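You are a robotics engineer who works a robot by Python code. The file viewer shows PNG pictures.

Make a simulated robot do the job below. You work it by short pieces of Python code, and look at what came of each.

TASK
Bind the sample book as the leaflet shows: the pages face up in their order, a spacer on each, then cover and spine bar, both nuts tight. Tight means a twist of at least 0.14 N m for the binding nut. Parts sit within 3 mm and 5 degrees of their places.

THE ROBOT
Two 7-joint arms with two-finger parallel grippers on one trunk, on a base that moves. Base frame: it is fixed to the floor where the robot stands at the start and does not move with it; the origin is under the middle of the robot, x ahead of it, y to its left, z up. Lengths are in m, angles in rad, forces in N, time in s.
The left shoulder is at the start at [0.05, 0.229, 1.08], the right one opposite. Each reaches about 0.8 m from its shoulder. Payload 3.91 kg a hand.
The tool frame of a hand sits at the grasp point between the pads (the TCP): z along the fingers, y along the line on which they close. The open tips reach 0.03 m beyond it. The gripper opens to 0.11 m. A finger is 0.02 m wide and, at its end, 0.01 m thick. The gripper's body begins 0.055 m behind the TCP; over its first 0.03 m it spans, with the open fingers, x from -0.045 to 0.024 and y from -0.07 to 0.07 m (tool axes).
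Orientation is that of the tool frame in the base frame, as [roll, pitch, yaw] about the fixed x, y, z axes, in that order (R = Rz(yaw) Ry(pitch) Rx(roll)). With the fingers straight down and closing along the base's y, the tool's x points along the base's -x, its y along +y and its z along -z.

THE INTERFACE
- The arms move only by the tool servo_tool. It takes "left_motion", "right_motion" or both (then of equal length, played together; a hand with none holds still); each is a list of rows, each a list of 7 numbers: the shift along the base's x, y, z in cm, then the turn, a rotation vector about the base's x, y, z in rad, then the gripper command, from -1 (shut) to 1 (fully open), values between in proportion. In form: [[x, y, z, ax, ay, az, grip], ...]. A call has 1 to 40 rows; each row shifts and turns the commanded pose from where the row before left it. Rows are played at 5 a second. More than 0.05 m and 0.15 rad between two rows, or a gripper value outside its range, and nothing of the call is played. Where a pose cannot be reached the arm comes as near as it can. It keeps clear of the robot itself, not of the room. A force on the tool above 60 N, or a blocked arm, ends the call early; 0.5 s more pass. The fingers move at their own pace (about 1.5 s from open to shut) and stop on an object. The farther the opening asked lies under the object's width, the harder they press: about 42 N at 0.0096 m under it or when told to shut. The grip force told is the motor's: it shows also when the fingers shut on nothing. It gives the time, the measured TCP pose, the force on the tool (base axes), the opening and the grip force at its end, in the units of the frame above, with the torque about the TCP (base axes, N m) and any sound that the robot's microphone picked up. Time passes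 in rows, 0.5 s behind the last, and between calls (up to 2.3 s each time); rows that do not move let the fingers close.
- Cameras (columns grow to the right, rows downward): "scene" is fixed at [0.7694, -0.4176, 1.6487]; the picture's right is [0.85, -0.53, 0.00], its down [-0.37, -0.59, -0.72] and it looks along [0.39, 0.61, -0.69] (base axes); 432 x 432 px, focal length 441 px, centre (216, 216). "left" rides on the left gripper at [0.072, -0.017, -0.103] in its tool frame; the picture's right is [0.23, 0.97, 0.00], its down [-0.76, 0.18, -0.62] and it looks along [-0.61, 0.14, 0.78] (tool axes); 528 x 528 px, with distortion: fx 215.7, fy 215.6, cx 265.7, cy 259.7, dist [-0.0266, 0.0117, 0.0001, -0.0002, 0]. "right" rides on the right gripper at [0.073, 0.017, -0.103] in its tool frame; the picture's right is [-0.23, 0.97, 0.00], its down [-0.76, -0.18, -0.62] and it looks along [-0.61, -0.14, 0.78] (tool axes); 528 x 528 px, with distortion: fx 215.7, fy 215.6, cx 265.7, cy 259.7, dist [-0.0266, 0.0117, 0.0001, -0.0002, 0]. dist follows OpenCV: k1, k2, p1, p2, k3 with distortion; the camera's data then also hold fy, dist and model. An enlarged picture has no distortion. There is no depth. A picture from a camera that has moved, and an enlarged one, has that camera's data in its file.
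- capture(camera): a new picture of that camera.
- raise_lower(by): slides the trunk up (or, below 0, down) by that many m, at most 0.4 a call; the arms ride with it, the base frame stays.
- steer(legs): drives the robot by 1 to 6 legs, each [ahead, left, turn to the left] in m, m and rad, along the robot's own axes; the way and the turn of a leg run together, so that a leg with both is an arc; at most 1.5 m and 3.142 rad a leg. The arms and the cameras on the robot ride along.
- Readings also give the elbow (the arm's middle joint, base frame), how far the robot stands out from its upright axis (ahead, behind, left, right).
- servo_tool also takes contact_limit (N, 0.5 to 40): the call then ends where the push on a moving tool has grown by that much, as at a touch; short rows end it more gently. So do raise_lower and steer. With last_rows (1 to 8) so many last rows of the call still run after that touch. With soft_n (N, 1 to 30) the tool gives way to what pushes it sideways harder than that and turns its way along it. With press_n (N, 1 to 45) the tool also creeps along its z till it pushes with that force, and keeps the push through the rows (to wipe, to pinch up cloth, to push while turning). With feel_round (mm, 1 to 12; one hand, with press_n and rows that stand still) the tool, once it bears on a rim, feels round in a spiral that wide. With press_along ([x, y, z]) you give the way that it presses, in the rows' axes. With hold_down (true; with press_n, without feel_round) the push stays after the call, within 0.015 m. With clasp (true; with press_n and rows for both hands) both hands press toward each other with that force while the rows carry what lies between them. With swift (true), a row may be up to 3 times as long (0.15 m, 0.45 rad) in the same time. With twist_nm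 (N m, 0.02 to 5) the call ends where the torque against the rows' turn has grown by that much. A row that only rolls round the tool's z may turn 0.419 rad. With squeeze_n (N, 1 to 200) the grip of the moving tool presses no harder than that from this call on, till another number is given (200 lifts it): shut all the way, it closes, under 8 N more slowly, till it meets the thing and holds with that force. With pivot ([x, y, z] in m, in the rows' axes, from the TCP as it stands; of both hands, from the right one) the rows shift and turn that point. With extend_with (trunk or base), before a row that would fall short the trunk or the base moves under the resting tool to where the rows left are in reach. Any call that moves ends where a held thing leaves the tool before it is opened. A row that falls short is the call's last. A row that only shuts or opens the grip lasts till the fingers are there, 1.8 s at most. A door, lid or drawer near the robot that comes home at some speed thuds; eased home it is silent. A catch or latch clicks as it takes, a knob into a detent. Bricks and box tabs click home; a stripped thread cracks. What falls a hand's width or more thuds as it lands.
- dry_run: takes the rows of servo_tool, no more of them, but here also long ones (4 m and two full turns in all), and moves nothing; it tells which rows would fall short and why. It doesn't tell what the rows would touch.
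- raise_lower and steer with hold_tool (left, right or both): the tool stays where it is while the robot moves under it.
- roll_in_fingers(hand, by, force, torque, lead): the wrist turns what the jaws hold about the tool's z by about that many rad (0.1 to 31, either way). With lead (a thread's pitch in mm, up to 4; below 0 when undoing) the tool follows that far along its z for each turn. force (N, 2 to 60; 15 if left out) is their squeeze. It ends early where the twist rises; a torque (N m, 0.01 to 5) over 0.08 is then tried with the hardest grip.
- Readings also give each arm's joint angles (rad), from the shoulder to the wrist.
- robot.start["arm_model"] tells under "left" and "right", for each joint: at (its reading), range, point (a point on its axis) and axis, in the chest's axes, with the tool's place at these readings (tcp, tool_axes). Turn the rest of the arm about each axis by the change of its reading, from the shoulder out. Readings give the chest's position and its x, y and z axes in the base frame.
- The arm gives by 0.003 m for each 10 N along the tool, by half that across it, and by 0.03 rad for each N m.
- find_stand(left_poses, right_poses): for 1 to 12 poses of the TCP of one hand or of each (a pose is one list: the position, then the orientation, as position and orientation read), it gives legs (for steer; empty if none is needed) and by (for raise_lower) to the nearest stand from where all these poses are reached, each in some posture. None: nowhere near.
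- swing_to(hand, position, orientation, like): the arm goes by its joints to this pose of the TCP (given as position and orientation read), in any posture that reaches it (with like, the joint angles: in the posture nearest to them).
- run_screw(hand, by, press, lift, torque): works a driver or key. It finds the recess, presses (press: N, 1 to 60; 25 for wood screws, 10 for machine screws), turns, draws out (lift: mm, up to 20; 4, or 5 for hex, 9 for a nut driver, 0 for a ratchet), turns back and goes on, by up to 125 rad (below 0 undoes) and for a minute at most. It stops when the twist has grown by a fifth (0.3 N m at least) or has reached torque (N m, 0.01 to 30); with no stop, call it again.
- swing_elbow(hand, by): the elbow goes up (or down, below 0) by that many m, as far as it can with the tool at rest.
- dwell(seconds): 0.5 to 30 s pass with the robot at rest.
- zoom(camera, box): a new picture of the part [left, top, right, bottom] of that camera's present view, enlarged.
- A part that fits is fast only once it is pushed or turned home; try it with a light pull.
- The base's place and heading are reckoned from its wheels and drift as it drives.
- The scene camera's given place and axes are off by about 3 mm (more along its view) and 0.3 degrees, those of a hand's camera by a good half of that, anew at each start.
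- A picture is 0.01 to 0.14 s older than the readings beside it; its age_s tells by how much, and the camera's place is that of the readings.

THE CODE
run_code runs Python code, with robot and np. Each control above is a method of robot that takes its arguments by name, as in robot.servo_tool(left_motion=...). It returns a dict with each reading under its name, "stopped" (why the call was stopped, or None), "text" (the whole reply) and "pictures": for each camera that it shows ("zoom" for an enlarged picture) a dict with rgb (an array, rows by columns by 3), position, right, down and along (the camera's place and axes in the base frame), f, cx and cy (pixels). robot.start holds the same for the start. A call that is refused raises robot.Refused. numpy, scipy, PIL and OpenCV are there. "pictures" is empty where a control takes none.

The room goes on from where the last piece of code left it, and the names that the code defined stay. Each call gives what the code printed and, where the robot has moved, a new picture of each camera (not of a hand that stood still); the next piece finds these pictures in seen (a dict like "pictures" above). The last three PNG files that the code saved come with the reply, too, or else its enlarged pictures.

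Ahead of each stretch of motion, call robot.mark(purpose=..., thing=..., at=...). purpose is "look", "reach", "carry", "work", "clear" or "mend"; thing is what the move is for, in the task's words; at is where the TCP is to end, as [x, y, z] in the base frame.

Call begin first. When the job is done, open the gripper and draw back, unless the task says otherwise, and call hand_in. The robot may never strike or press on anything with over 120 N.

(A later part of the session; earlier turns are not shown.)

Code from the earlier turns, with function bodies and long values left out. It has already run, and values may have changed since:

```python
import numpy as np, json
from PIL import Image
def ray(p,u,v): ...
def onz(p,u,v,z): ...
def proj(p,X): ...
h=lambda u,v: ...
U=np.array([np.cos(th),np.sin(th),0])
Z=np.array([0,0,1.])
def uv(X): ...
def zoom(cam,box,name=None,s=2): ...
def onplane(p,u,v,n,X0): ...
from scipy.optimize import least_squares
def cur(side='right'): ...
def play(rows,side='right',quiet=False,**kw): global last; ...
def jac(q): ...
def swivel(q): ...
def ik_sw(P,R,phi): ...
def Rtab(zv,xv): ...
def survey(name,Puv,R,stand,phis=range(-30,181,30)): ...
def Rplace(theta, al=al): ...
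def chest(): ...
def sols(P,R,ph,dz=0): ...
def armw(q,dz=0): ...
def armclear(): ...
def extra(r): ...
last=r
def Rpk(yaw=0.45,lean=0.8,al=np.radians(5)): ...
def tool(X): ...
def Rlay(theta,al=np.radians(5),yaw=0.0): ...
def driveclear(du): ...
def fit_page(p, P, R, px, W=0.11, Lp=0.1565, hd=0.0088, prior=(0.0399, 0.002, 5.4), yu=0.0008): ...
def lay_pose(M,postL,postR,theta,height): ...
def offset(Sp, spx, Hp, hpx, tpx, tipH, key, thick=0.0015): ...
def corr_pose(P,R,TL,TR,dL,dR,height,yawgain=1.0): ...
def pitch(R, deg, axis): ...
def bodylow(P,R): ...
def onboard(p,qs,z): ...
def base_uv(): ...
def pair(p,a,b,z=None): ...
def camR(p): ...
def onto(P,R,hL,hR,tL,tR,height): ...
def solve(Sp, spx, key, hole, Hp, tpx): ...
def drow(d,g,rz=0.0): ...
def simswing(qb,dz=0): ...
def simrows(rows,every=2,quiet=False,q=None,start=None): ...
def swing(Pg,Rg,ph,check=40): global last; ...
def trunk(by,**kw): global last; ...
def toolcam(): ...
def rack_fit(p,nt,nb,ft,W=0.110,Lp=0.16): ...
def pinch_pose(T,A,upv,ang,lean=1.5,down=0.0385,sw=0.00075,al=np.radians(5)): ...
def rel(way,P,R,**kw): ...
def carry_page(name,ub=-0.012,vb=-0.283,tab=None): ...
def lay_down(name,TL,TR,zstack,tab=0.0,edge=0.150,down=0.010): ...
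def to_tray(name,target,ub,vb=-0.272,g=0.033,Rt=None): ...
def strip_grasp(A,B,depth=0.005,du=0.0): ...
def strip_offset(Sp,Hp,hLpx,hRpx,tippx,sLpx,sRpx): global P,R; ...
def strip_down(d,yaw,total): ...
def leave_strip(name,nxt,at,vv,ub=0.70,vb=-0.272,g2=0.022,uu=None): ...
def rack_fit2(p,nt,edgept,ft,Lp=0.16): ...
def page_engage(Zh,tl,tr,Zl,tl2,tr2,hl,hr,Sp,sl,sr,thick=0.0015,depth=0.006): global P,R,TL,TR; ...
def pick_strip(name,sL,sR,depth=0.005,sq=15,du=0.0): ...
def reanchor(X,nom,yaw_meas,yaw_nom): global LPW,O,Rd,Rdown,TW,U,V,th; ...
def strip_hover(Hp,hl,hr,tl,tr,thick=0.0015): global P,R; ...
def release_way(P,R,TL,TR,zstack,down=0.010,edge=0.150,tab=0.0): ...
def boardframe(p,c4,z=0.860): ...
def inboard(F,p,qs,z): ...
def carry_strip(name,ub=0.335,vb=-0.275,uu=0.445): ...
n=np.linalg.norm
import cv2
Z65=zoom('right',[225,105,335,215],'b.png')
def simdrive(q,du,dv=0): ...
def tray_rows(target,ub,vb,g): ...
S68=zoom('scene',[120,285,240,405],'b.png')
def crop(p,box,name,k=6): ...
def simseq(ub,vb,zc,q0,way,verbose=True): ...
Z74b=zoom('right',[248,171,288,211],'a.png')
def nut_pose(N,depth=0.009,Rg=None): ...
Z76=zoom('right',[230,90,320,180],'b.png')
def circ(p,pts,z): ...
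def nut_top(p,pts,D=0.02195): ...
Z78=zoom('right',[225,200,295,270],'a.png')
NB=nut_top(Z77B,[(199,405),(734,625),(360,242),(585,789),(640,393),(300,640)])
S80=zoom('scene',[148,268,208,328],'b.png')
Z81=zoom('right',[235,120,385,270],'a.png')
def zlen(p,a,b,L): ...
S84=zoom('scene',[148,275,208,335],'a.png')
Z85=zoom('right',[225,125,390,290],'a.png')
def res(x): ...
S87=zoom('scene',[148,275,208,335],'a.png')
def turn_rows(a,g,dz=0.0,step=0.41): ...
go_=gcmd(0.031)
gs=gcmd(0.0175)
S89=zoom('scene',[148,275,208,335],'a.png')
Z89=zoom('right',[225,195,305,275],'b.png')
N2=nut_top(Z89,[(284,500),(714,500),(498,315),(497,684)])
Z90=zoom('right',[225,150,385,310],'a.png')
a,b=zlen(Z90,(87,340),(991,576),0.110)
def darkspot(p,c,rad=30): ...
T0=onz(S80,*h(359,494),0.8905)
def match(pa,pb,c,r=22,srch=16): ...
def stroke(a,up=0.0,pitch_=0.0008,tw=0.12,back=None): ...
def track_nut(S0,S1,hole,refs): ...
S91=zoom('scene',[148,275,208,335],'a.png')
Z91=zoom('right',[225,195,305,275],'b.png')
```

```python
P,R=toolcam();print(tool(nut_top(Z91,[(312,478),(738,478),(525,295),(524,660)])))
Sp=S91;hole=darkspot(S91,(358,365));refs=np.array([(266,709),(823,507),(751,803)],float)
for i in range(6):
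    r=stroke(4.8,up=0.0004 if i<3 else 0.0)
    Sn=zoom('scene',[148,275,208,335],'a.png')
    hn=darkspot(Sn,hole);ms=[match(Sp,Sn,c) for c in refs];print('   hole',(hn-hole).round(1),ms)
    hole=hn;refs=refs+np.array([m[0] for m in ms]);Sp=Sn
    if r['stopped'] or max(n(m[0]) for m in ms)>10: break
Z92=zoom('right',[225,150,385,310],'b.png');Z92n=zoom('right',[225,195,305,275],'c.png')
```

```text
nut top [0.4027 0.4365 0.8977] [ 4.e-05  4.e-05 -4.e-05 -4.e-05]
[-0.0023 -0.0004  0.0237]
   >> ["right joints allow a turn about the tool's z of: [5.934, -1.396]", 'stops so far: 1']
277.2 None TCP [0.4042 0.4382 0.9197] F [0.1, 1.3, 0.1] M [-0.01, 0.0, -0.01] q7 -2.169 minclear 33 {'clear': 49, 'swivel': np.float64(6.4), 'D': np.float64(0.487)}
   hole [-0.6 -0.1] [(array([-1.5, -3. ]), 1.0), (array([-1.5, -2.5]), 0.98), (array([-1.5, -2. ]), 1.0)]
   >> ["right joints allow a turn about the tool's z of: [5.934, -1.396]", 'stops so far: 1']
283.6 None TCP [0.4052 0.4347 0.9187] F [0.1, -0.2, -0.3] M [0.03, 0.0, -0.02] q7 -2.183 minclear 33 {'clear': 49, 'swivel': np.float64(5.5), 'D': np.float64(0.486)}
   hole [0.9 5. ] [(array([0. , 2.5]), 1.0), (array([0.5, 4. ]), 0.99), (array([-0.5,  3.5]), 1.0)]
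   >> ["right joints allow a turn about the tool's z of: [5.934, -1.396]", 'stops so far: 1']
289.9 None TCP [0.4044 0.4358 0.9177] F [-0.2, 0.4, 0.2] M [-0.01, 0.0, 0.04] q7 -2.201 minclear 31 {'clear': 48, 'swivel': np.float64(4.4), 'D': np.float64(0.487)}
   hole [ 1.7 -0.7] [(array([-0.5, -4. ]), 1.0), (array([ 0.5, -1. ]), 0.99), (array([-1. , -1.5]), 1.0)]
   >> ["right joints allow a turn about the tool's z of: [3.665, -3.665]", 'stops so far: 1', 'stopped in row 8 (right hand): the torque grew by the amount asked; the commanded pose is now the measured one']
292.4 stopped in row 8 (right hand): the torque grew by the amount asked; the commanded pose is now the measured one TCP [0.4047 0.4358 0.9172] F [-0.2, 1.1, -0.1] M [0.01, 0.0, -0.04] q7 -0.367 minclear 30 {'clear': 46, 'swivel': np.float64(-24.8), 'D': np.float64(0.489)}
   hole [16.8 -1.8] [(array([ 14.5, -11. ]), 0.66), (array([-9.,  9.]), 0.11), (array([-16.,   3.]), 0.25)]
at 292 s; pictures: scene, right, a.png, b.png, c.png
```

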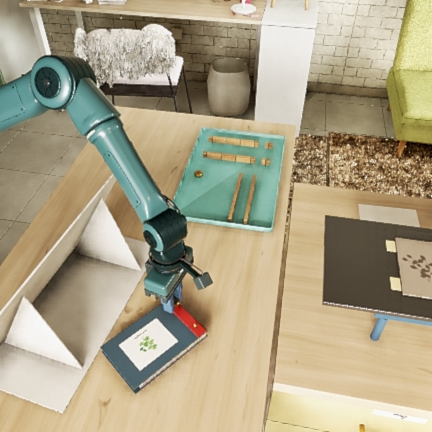

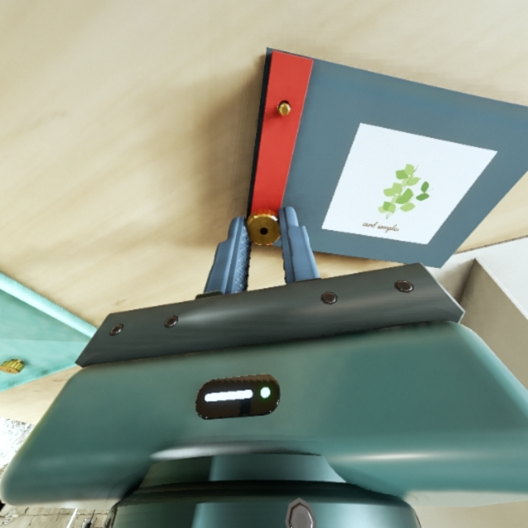

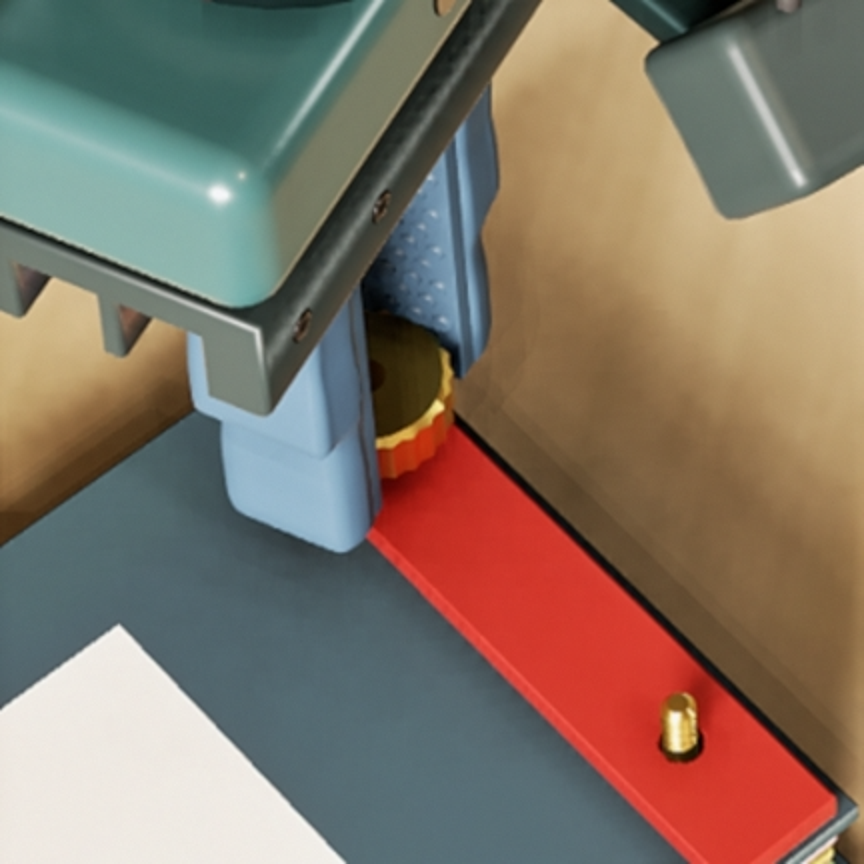

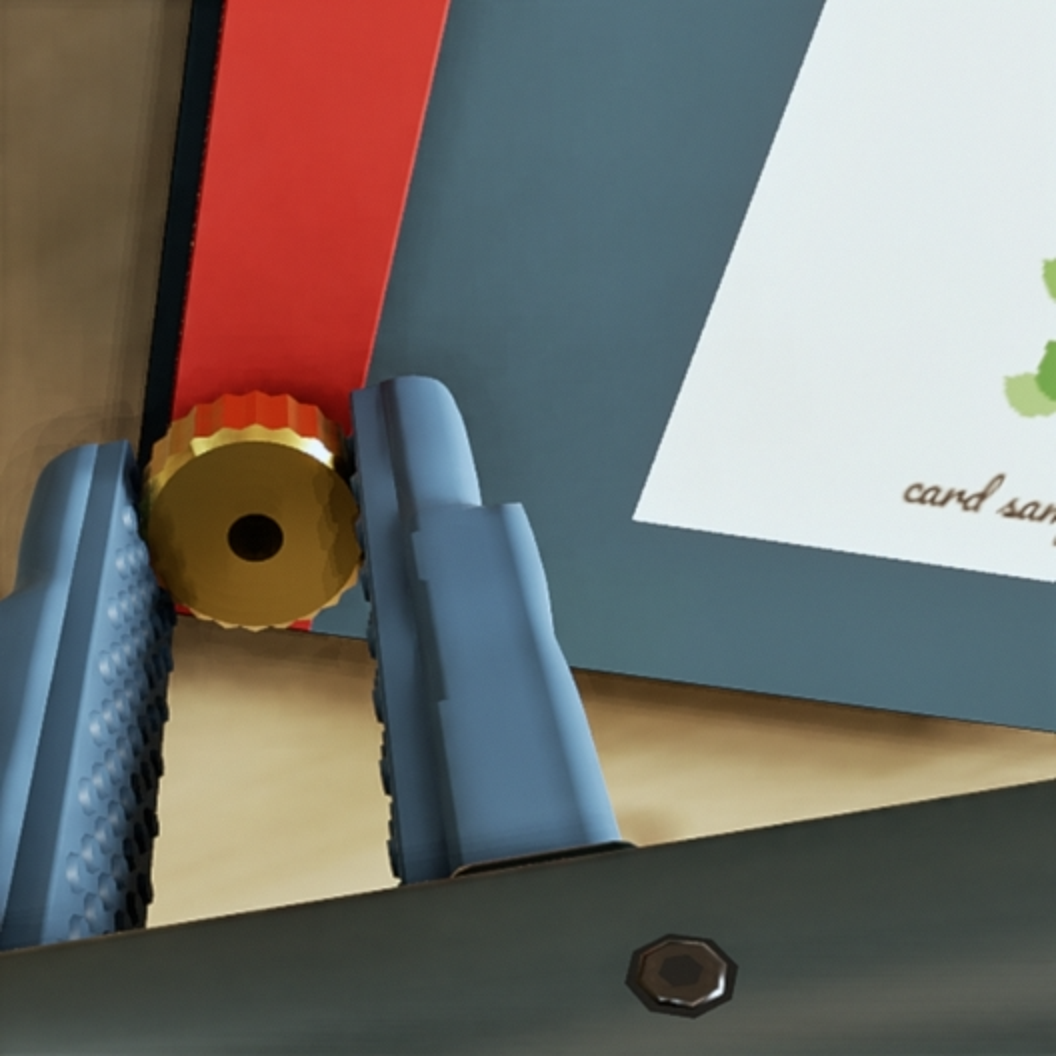

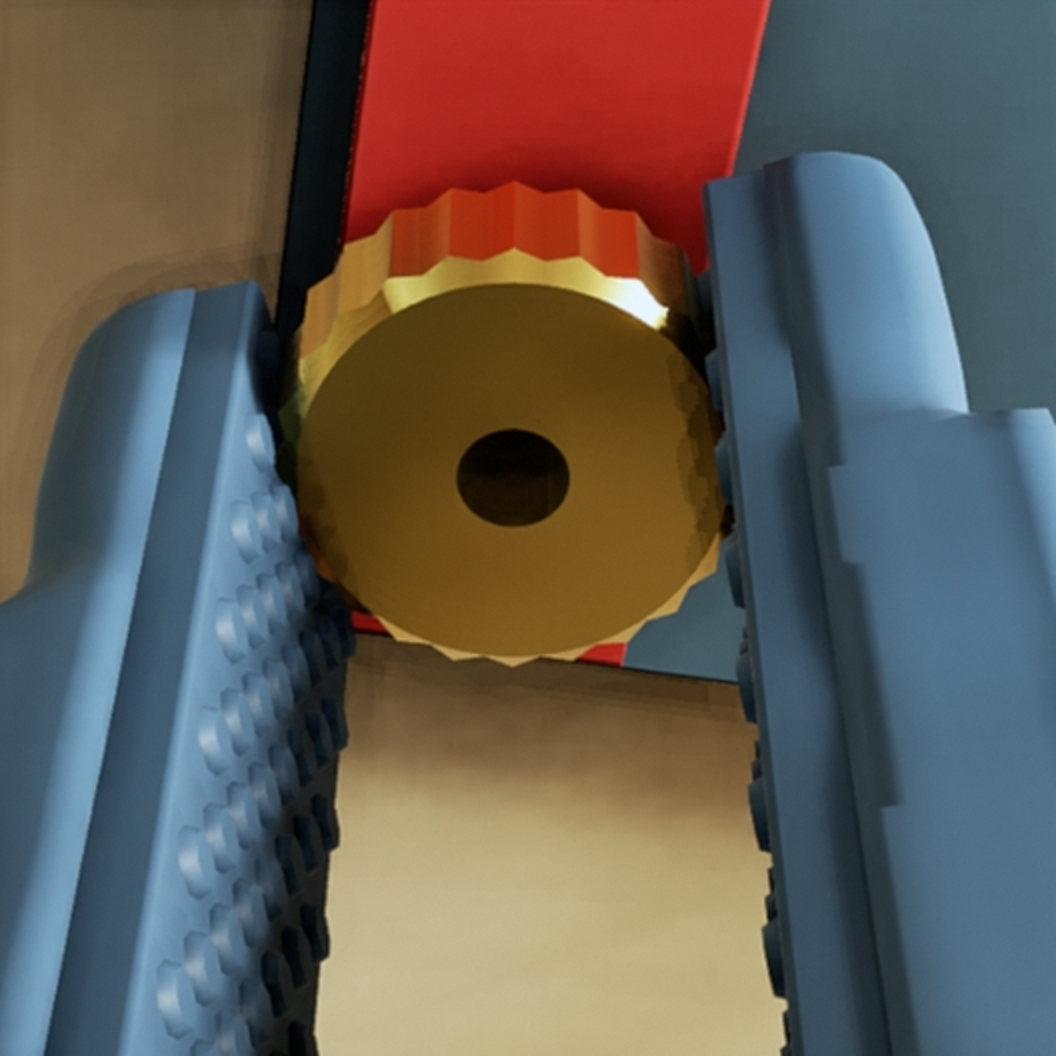

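```python
S93=zoom('scene',[50,280,210,432],'a.png');S94=zoom('scene',[75,320,135,380],'b.png')
im0=Image.fromarray(robot.start['pictures']['scene']['rgb']);im1=Image.fromarray(robot.capture(camera='scene')['pictures']['scene']['rgb'])
o=Image.new('RGB',(1200,900));o.paste(im0.crop((0,140,195,432)).resize((600,900),Image.BICUBIC),(0,0));o.paste(im1.crop((0,140,195,432)).resize((600,900),Image.BICUBIC),(600,0));o.save('c.png')
P,R=toolcam();N3=nut_top(Z92n,[(299,470),(513,283),(512,655),(690,572),(343,585)]);print(tool(N3))
```

```text
nut top [0.4057 0.4365 0.8937] [-8.e-05  3.e-05  1.e-05 -3.e-05  7.e-05]
[-0.0011 -0.0008  0.0227]
at 292 s; pictures: a.png, b.png, c.png
```

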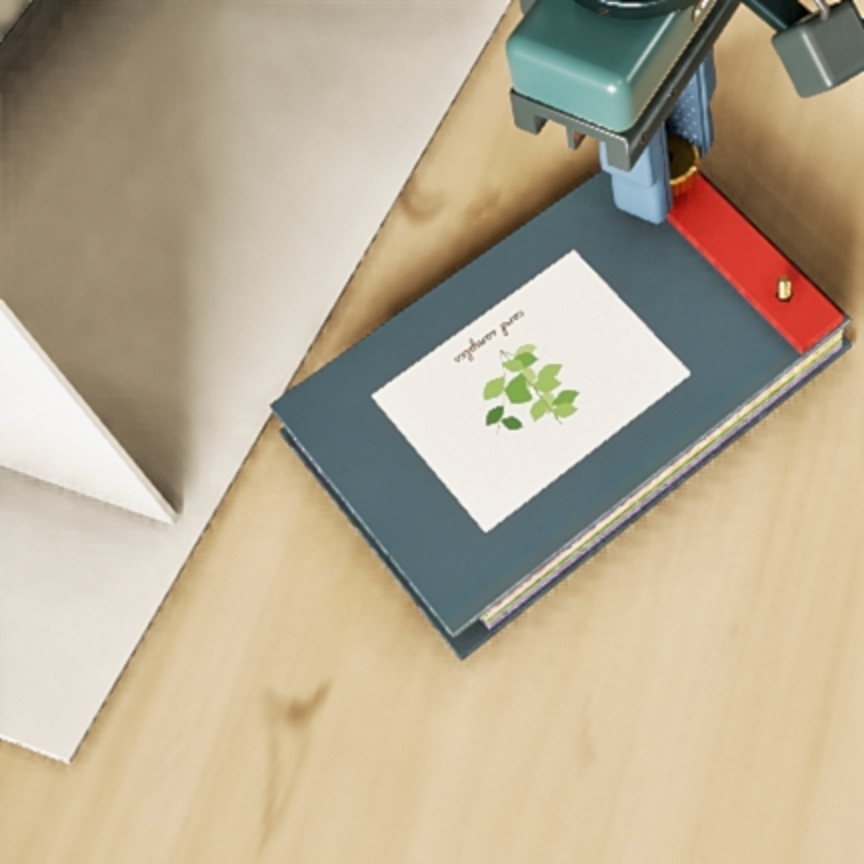

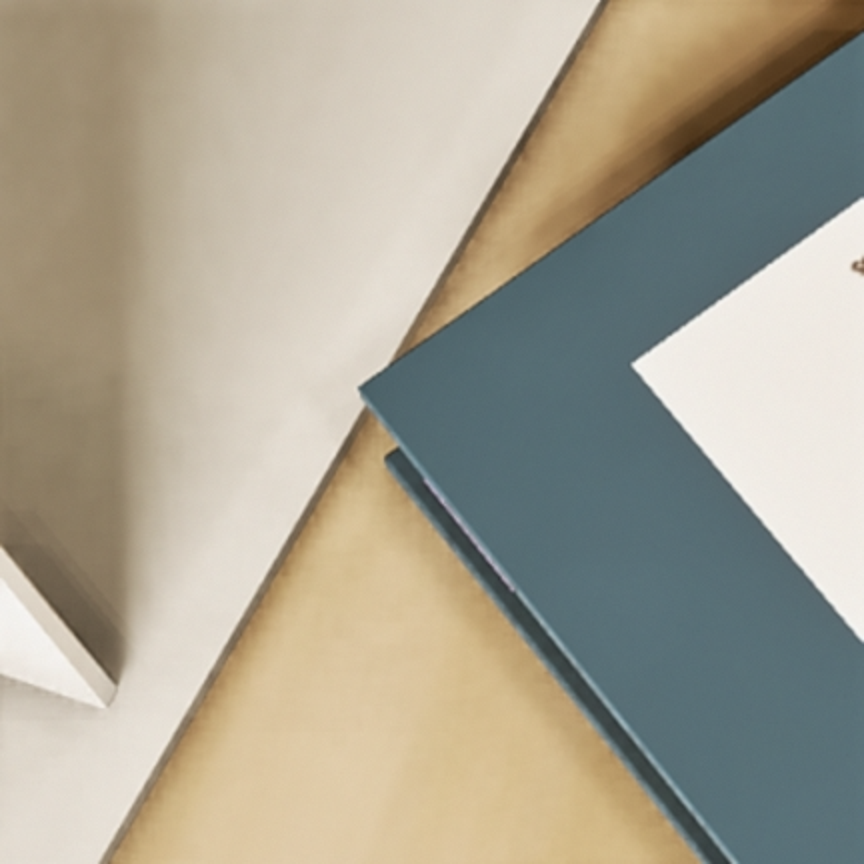

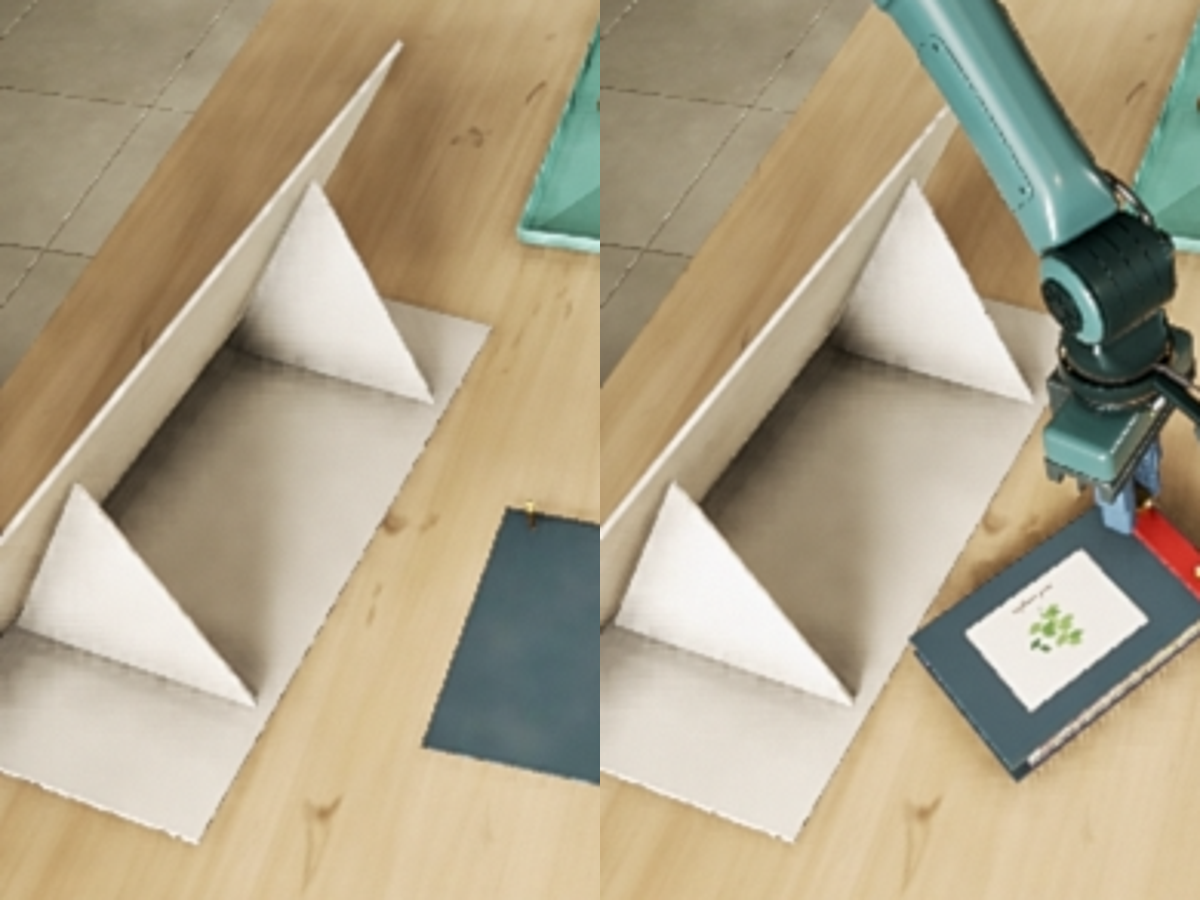

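```python
def ang(p,a,b,z=0.8765):
    e=onz(p,*h(*b),z)-onz(p,*h(*a),z);return np.degrees(np.arctan2(e[1],e[0])),n(e)
print(ang(S68,(548,757),(696,170)),ang(S68,(114,663),(548,757)))
print(ang(S93,(453,632),(849,320)),ang(S93,(272,405),(453,632)))
p0=robot.start['pictures']['scene'];p1=robot.capture(camera='scene')['pictures']['scene']
for c in [(64*2,412*2),(83*2,367*2),(25*2,299*2),(140*2,269*2)]: print(c,match(p0,p1,c,r=14,srch=8))
Z95=zoom('right',[235,35,335,135],'a.png')
```

```text
(np.float64(45.62282632225765), np.float64(0.1770525792226302)) (np.float64(-44.72119311760763), np.float64(0.11390225170327184))
(np.float64(9.869337171669347), np.float64(0.17538976861655164)) (np.float64(-79.9376192811211), np.float64(0.11269157394444723))
(128, 824) (array([-2., -1.]), 0.96)
(166, 734) (array([-1.5, -0.5]), 0.98)
(50, 598) (array([-2.5, -0.5]), 0.98)
(280, 538) (array([-1., -1.]), 0.82)
at 292 s; pictures: a.png
```

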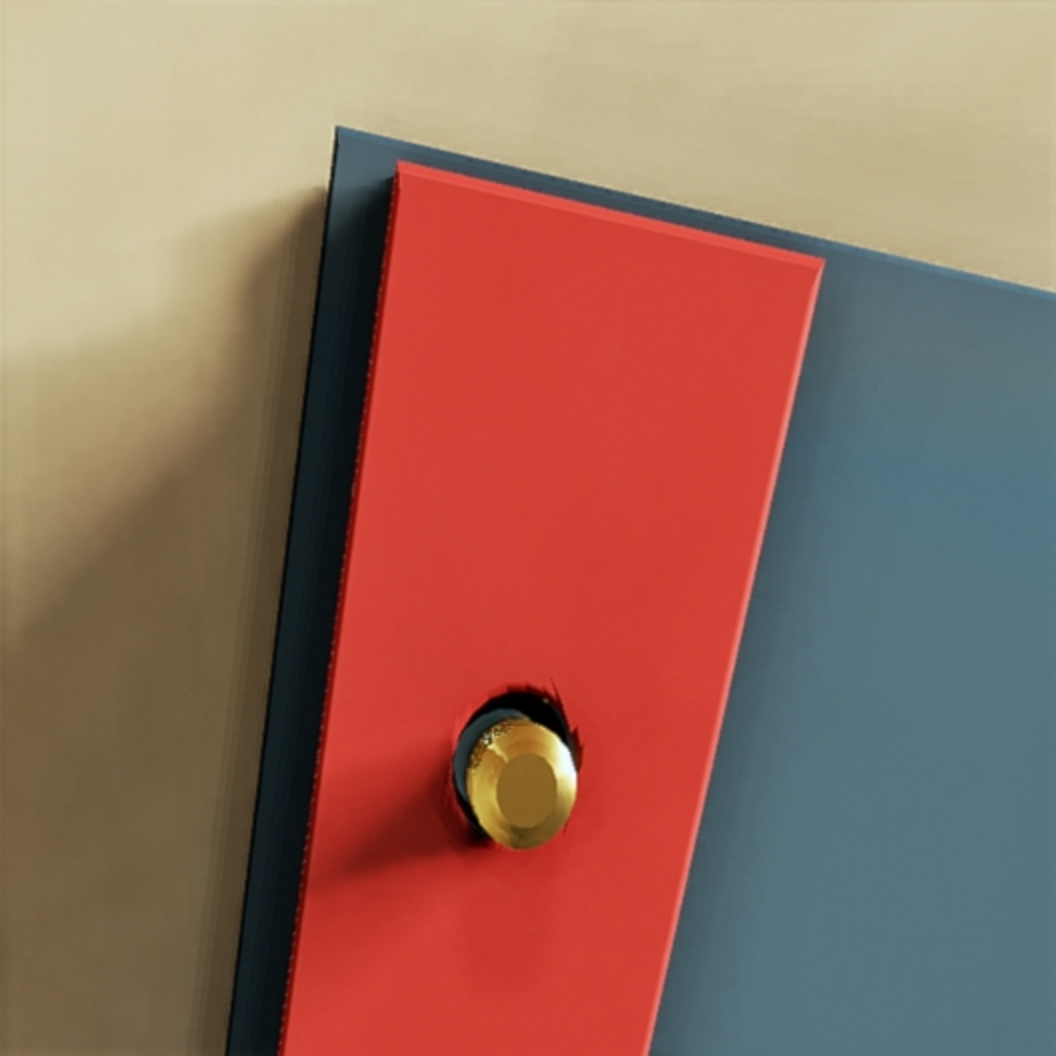

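```python
robot.mark(purpose='mend',thing='sample book',at=cur()[0].tolist())
r=play(turn_rows(0.63,gs,step=0.08))
S96=zoom('scene',[120,285,240,405],'a.png');Z96=zoom('right',[190,60,410,280],'b.png')
```

```text
right_position=[1.0035, 0.091, 0.9175]; right_orientation=[3.142, 0.0, -0.319]; right_elbow=[0.9173, 0.2997, 1.3075]; right_joint angles=[-0.012, 2.124, -1.908, 1.421, 0.428, 0.778, -0.89]; right_wrist_force=[0.5, -0.1, 0.1]; right_moment=[-0.04, -0.03, -0.11]; right_gripper_width=0.0222; right_grip_force=17.4; robot x, y, heading=[0.5056, 0.5937, 0.857]; chest position=[0.5094, 0.5923, 1.1616]; stands out=[0.576, 0.295, 0.456, 0.802]; stopped=None
   TCP uv [0.4036 0.4366 0.9175] elbow uv [0.5054 0.2351 1.3075] base uv [ 0.4594 -0.2687] -0.15
   >> ["right joints allow a turn about the tool's z of: [4.189, -2.967]", 'stops so far: 1']
at 295 s; pictures: scene, right, a.png, b.png
```

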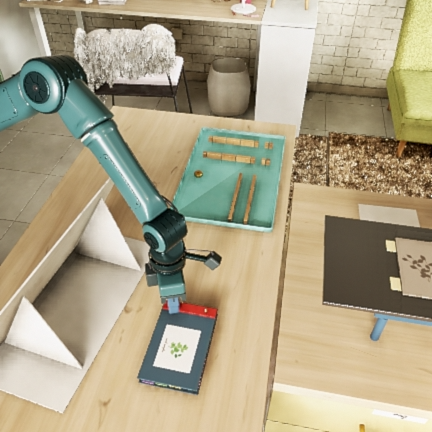

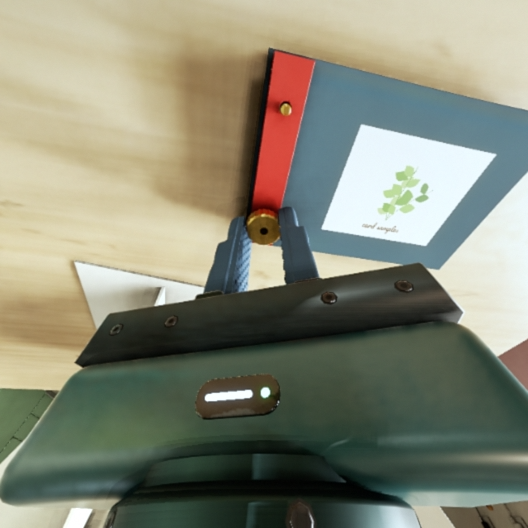

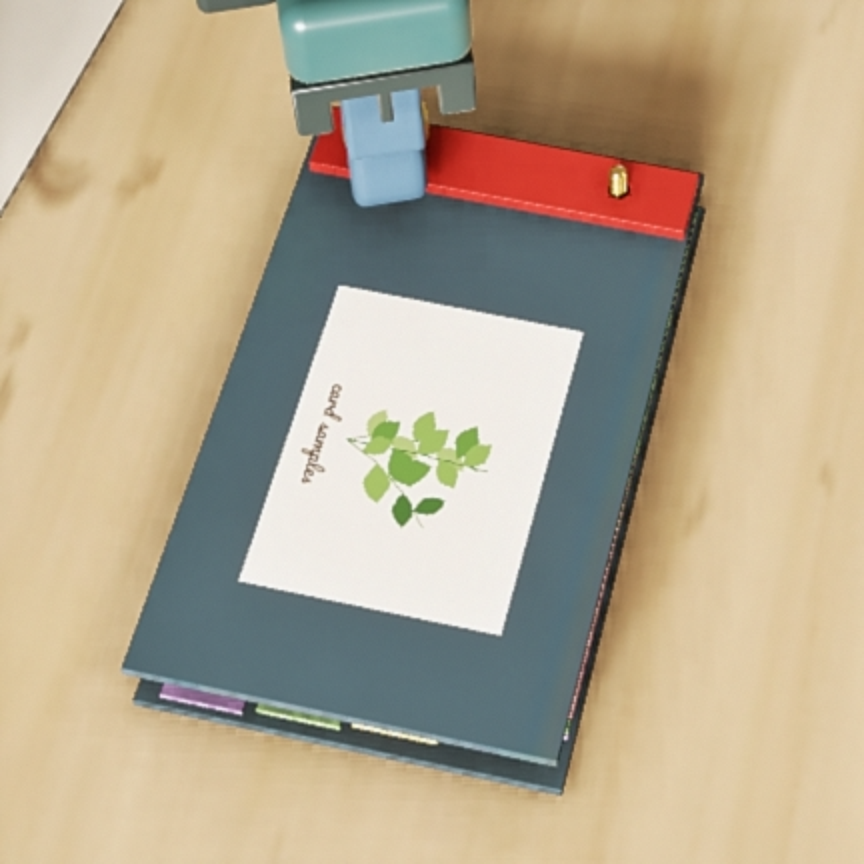

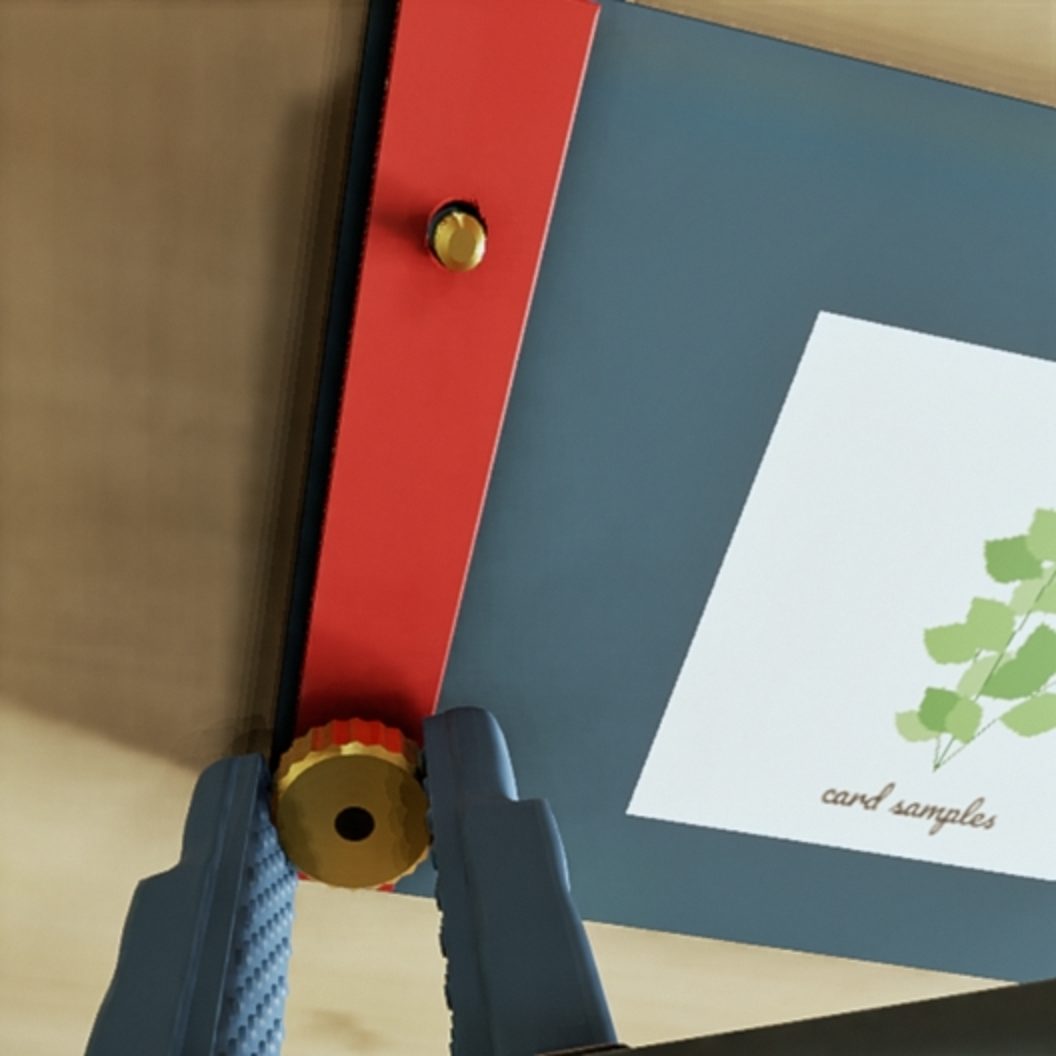

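```python
robot.mark(purpose='work',thing='nut',at=cur()[0].tolist())
y0=last['right_orientation'][2]
rows=[[0,0,0,0,0,0,-1]]*3+[[0,0,0,0,0,-0.015,-1]]*14+[[0,0,0,0,0,0,-1]]*3
r=play(rows,press_n=10,twist_nm=0.30,hold_down=True);print(r['stopped'],last['right_orientation'][2]-y0)
S97=zoom('scene',[120,285,240,405],'a.png');Z97=zoom('right',[190,60,410,280],'b.png')
print([match(S96,S97,c) for c in [(238,581),(502,635),(583,332)]])
```

```text
right_position=[1.0048, 0.09, 0.9164]; right_orientation=[3.134, -0.001, -0.458]; right_elbow=[0.9217, 0.3021, 1.3068]; right_joint angles=[-0.045, 2.117, -1.899, 1.417, 0.461, 0.78, -0.77]; right_wrist_force=[-0.7, 1.0, 1.2]; right_moment=[0.05, 0.05, -0.05]; right_gripper_width=0.0216; right_grip_force=40.4; robot x, y, heading=[0.5057, 0.5937, 0.857]; chest position=[0.5092, 0.5925, 1.1614]; stands out=[0.576, 0.295, 0.457, 0.805]; stopped=stopped in row 15 (right hand): the torque grew by the amount asked; the commanded pose is now the measured one
   TCP uv [0.4037 0.4382 0.9164] elbow uv [0.5101 0.2368 1.3068] base uv [ 0.4595 -0.2686] -0.15
   >> ["right joints allow a turn about the tool's z of: [4.189, -3.142]", 'stops so far: 1', 'stopped in row 15 (right hand): the torque grew by the amount asked; the commanded pose is now the measured one']
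stopped in row 15 (right hand): the torque grew by the amount asked; the commanded pose is now the measured one -0.139
[(array([-6. , -1.5]), 1.0), (array([-7.5,  3.5]), 1.0), (array([-0.5,  4.5]), 1.0)]
at 299 s; pictures: scene, right, a.png, b.png
```

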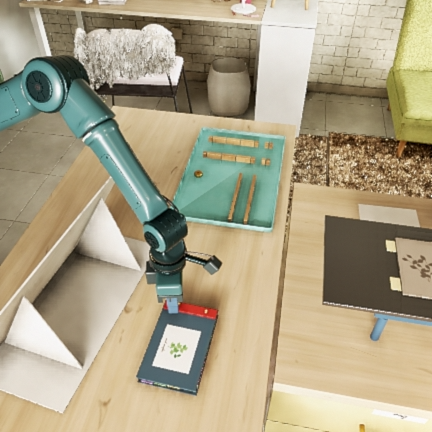

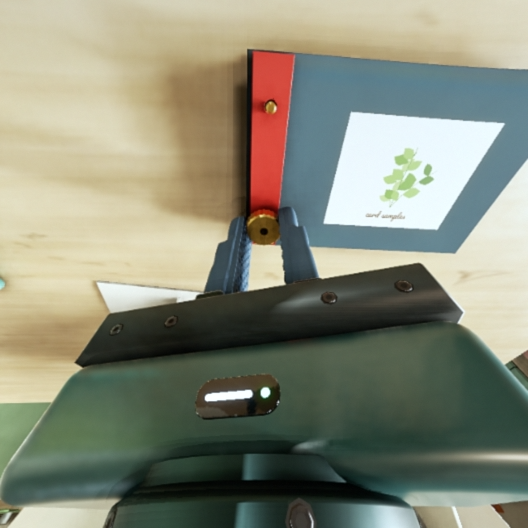

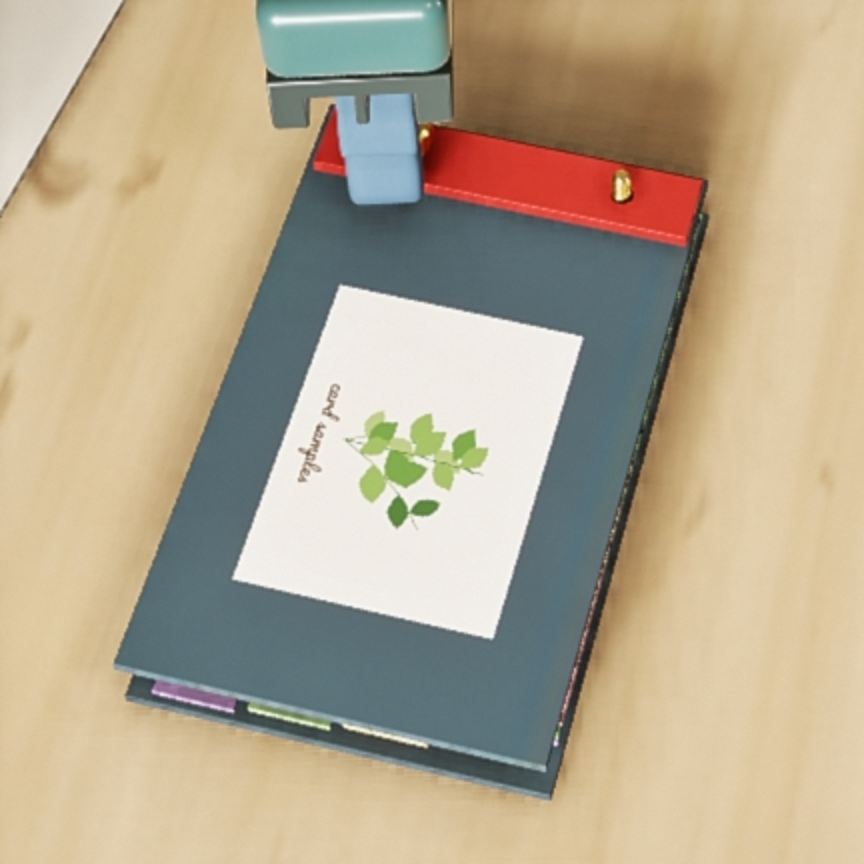

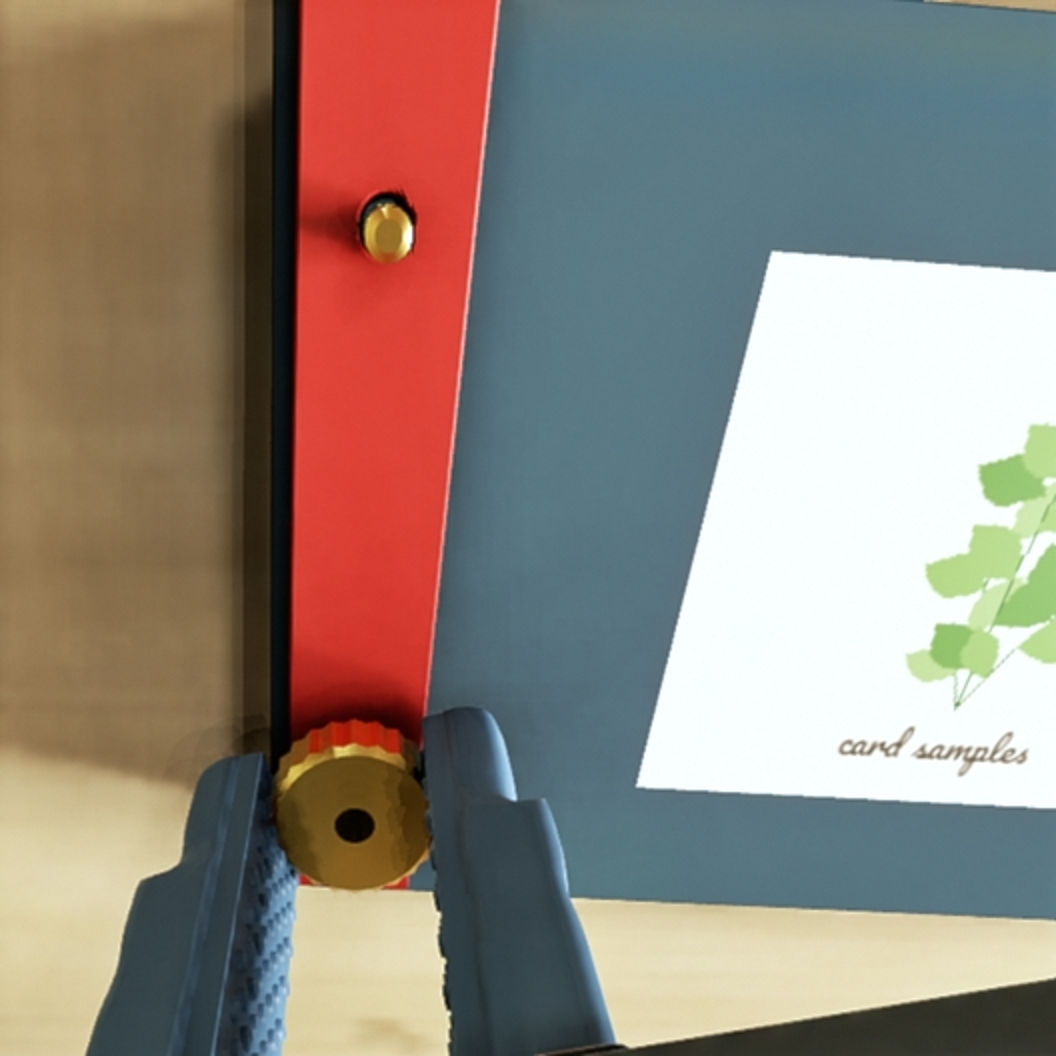

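```python
Lw=n(onz(Z81,*h(287,893),0.8744)-onz(Z81,*h(791,801),0.8744));Lw2=n(onz(Z85,*h(293,835),0.8765)-onz(Z85,*h(793,746),0.8765));print(Lw,Lw2)
a,b=zlen(Z97,(637,787),(772,251),(Lw+Lw2)/2)
Z98=zoom('right',[225,195,305,275],'a.png');S98=zoom('scene',[155,280,195,320],'b.png')
P,R=toolcam();print('nut top over cover',(P+R@np.array([-0.0011,-0.0008,0.0227]))[2]-a[2])
```

```text
0.07039890067374813 0.07027575437914804
z 0.876 yaw -1.98 [0.3602 0.4352 0.876 ] [0.3578 0.5055 0.876 ]
nut top over cover 0.018066143918844868
at 299 s; pictures: a.png, b.png
```

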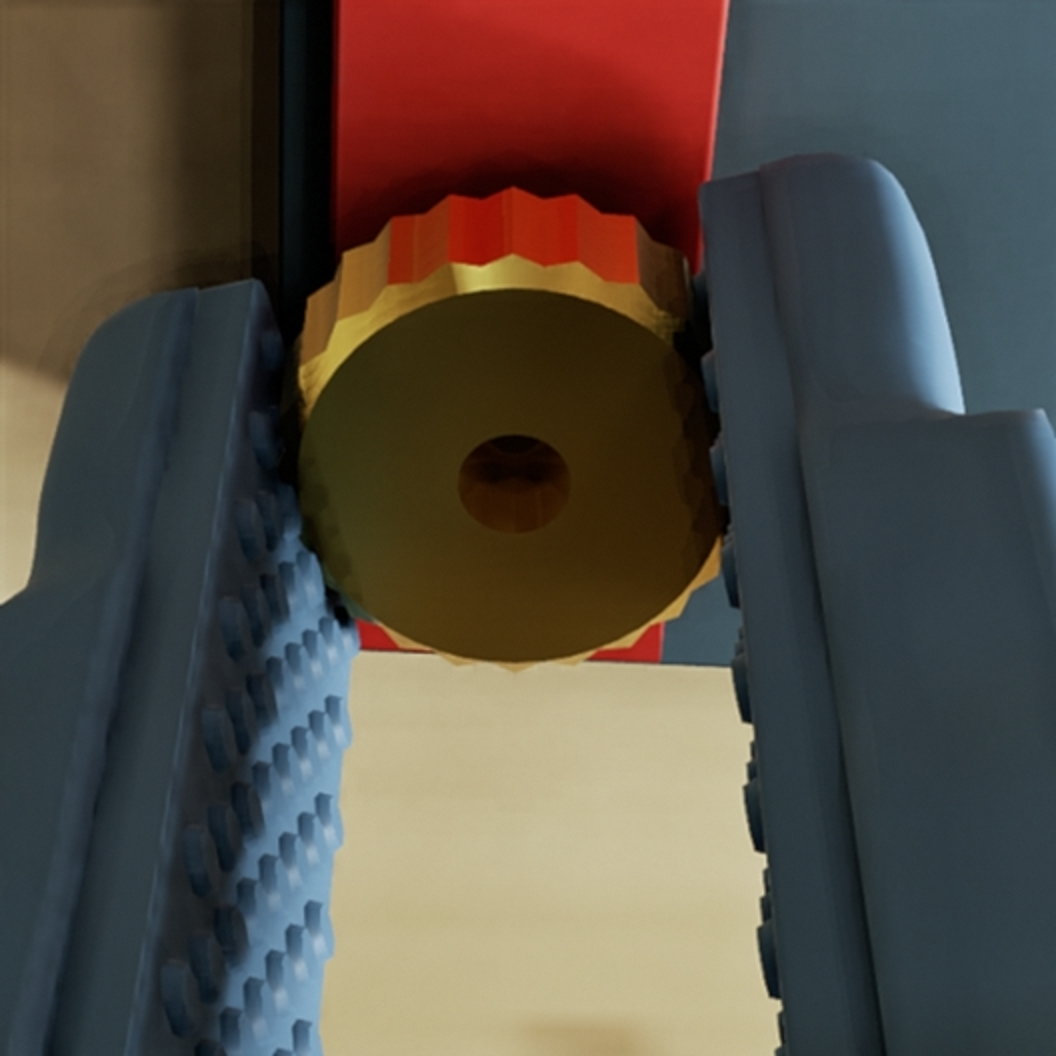

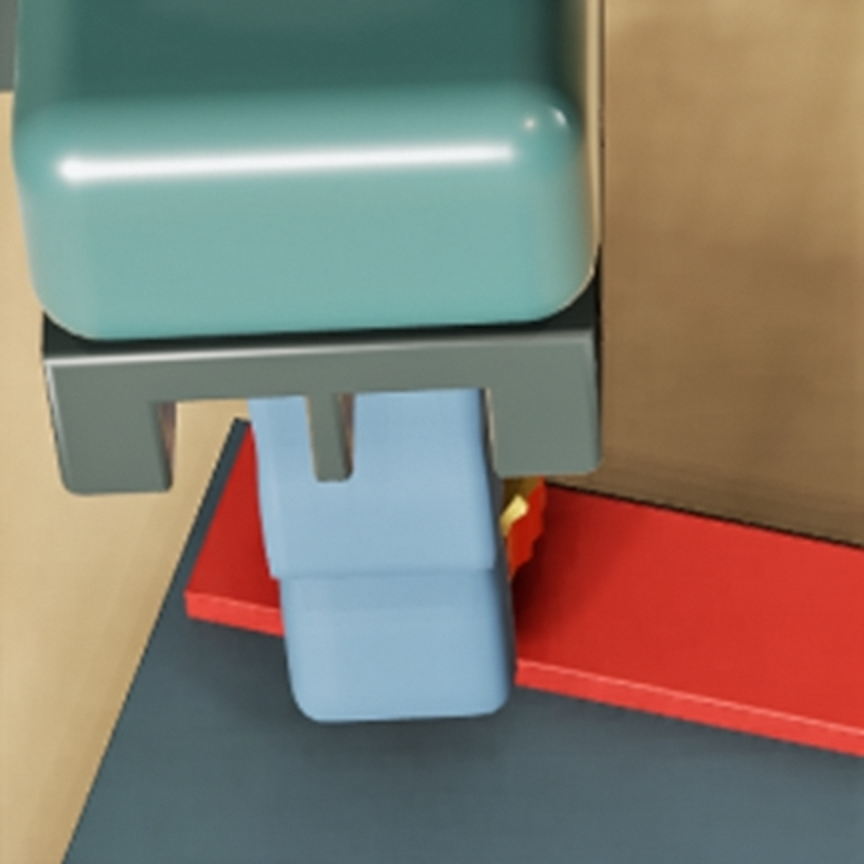

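```python
def bore(p,c,edgepts,low):
    C,D,_=circ(p,edgepts,c[2]);o,d=ray(p,*h(*low))
    s=least_squares(lambda t:[n((o+d*t[0])[:2]-C[:2])-D/2],[n(C-o)+0.013],x_scale=1e-3);X=o+d*s.x[0];print('bore dia',round(D,5),'depth',round(C[2]-X[2],4))
bore(Z74b,[0,0,0.873],[(447,575),(611,575),(528,495),(528,656)],(528,514))
bore(Z76,[0,0,0.873],[(420,513),(536,513),(478,447),(478,580)],(475,537))
# knurl height
C=circ(Z78,[(344,463),(834,463),(590,252),(587,675)],0.8748)[0];o=Z78['position'];e=(o-C);e[2]=0;e/=n(e)
for q in [(599,213),(599,136)]: print(C[2]-onplane(Z78,*h(*q),e,C+0.01225*e)[2])
print(n(onz(Z78,*h(317,455),0.8738)-onz(Z78,*h(861,468),0.8738)))
```

```text
bore dia 0.0058 depth 0.0135
bore dia 0.00578 depth 0.0126
0.001105294228181064
0.00856230892163845
0.024537240573226336
at 299 s; pictures: none, as the robot has not moved
```

```python
y0=last['right_orientation'][2]
rows=[[0,0,0,0,0,0,-1]]*2+[[0,0,0,0,0,-0.015,-1]]*5+[[0,0,0,0,0,0,-1]]*4
r=play(rows,press_n=14,twist_nm=0.38,hold_down=True);print(r['stopped'],last['right_orientation'][2]-y0)
print([l for l in r['text'].split('\n') if 'mean' in l or 'moment' in l or 'sound' in l])
S99=zoom('scene',[120,285,240,405],'a.png');Z99=zoom('right',[190,60,410,280],'b.png')
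print([match(S97,S99,c) for c in [(232,579),(494,638),(583,337)]])
```

```text
right_position=[1.0051, 0.0896, 0.9159]; right_orientation=[3.131, -0.003, -0.52]; right_elbow=[0.9232, 0.2956, 1.303]; right_joint angles=[-0.059, 2.105, -1.894, 1.408, 0.471, 0.785, -0.712]; right_wrist_force=[-1.2, 1.6, 15.3]; right_moment=[0.08, -0.01, 0.26]; right_gripper_width=0.0219; right_grip_force=41.0; robot x, y, heading=[0.5056, 0.5937, 0.857]; chest position=[0.5068, 0.5941, 1.1605]; stands out=[0.577, 0.295, 0.458, 0.806]; stopped=None
   TCP uv [0.4036 0.4387 0.9159] elbow uv [0.5062 0.2422 1.303 ] base uv [ 0.4594 -0.2687] -0.15
   >> ["right joints allow a turn about the tool's z of: [4.014, -3.142]", 'stops so far: 1']
None -0.062
['left_mean force: [-0.13, 0.15, -0.03]', 'left_moment: [0.01, 0.0, 0.02]', 'right_mean force: [-0.85, 1.29, 14.23]', 'right_moment: [0.08, -0.01, 0.26]']
[(array([-10. ,  -1.5]), 1.0), (array([-12.,   4.]), 1.0), (array([-4.5,  5. ]), 1.0)]
at 302 s; pictures: scene, right, a.png, b.png
```

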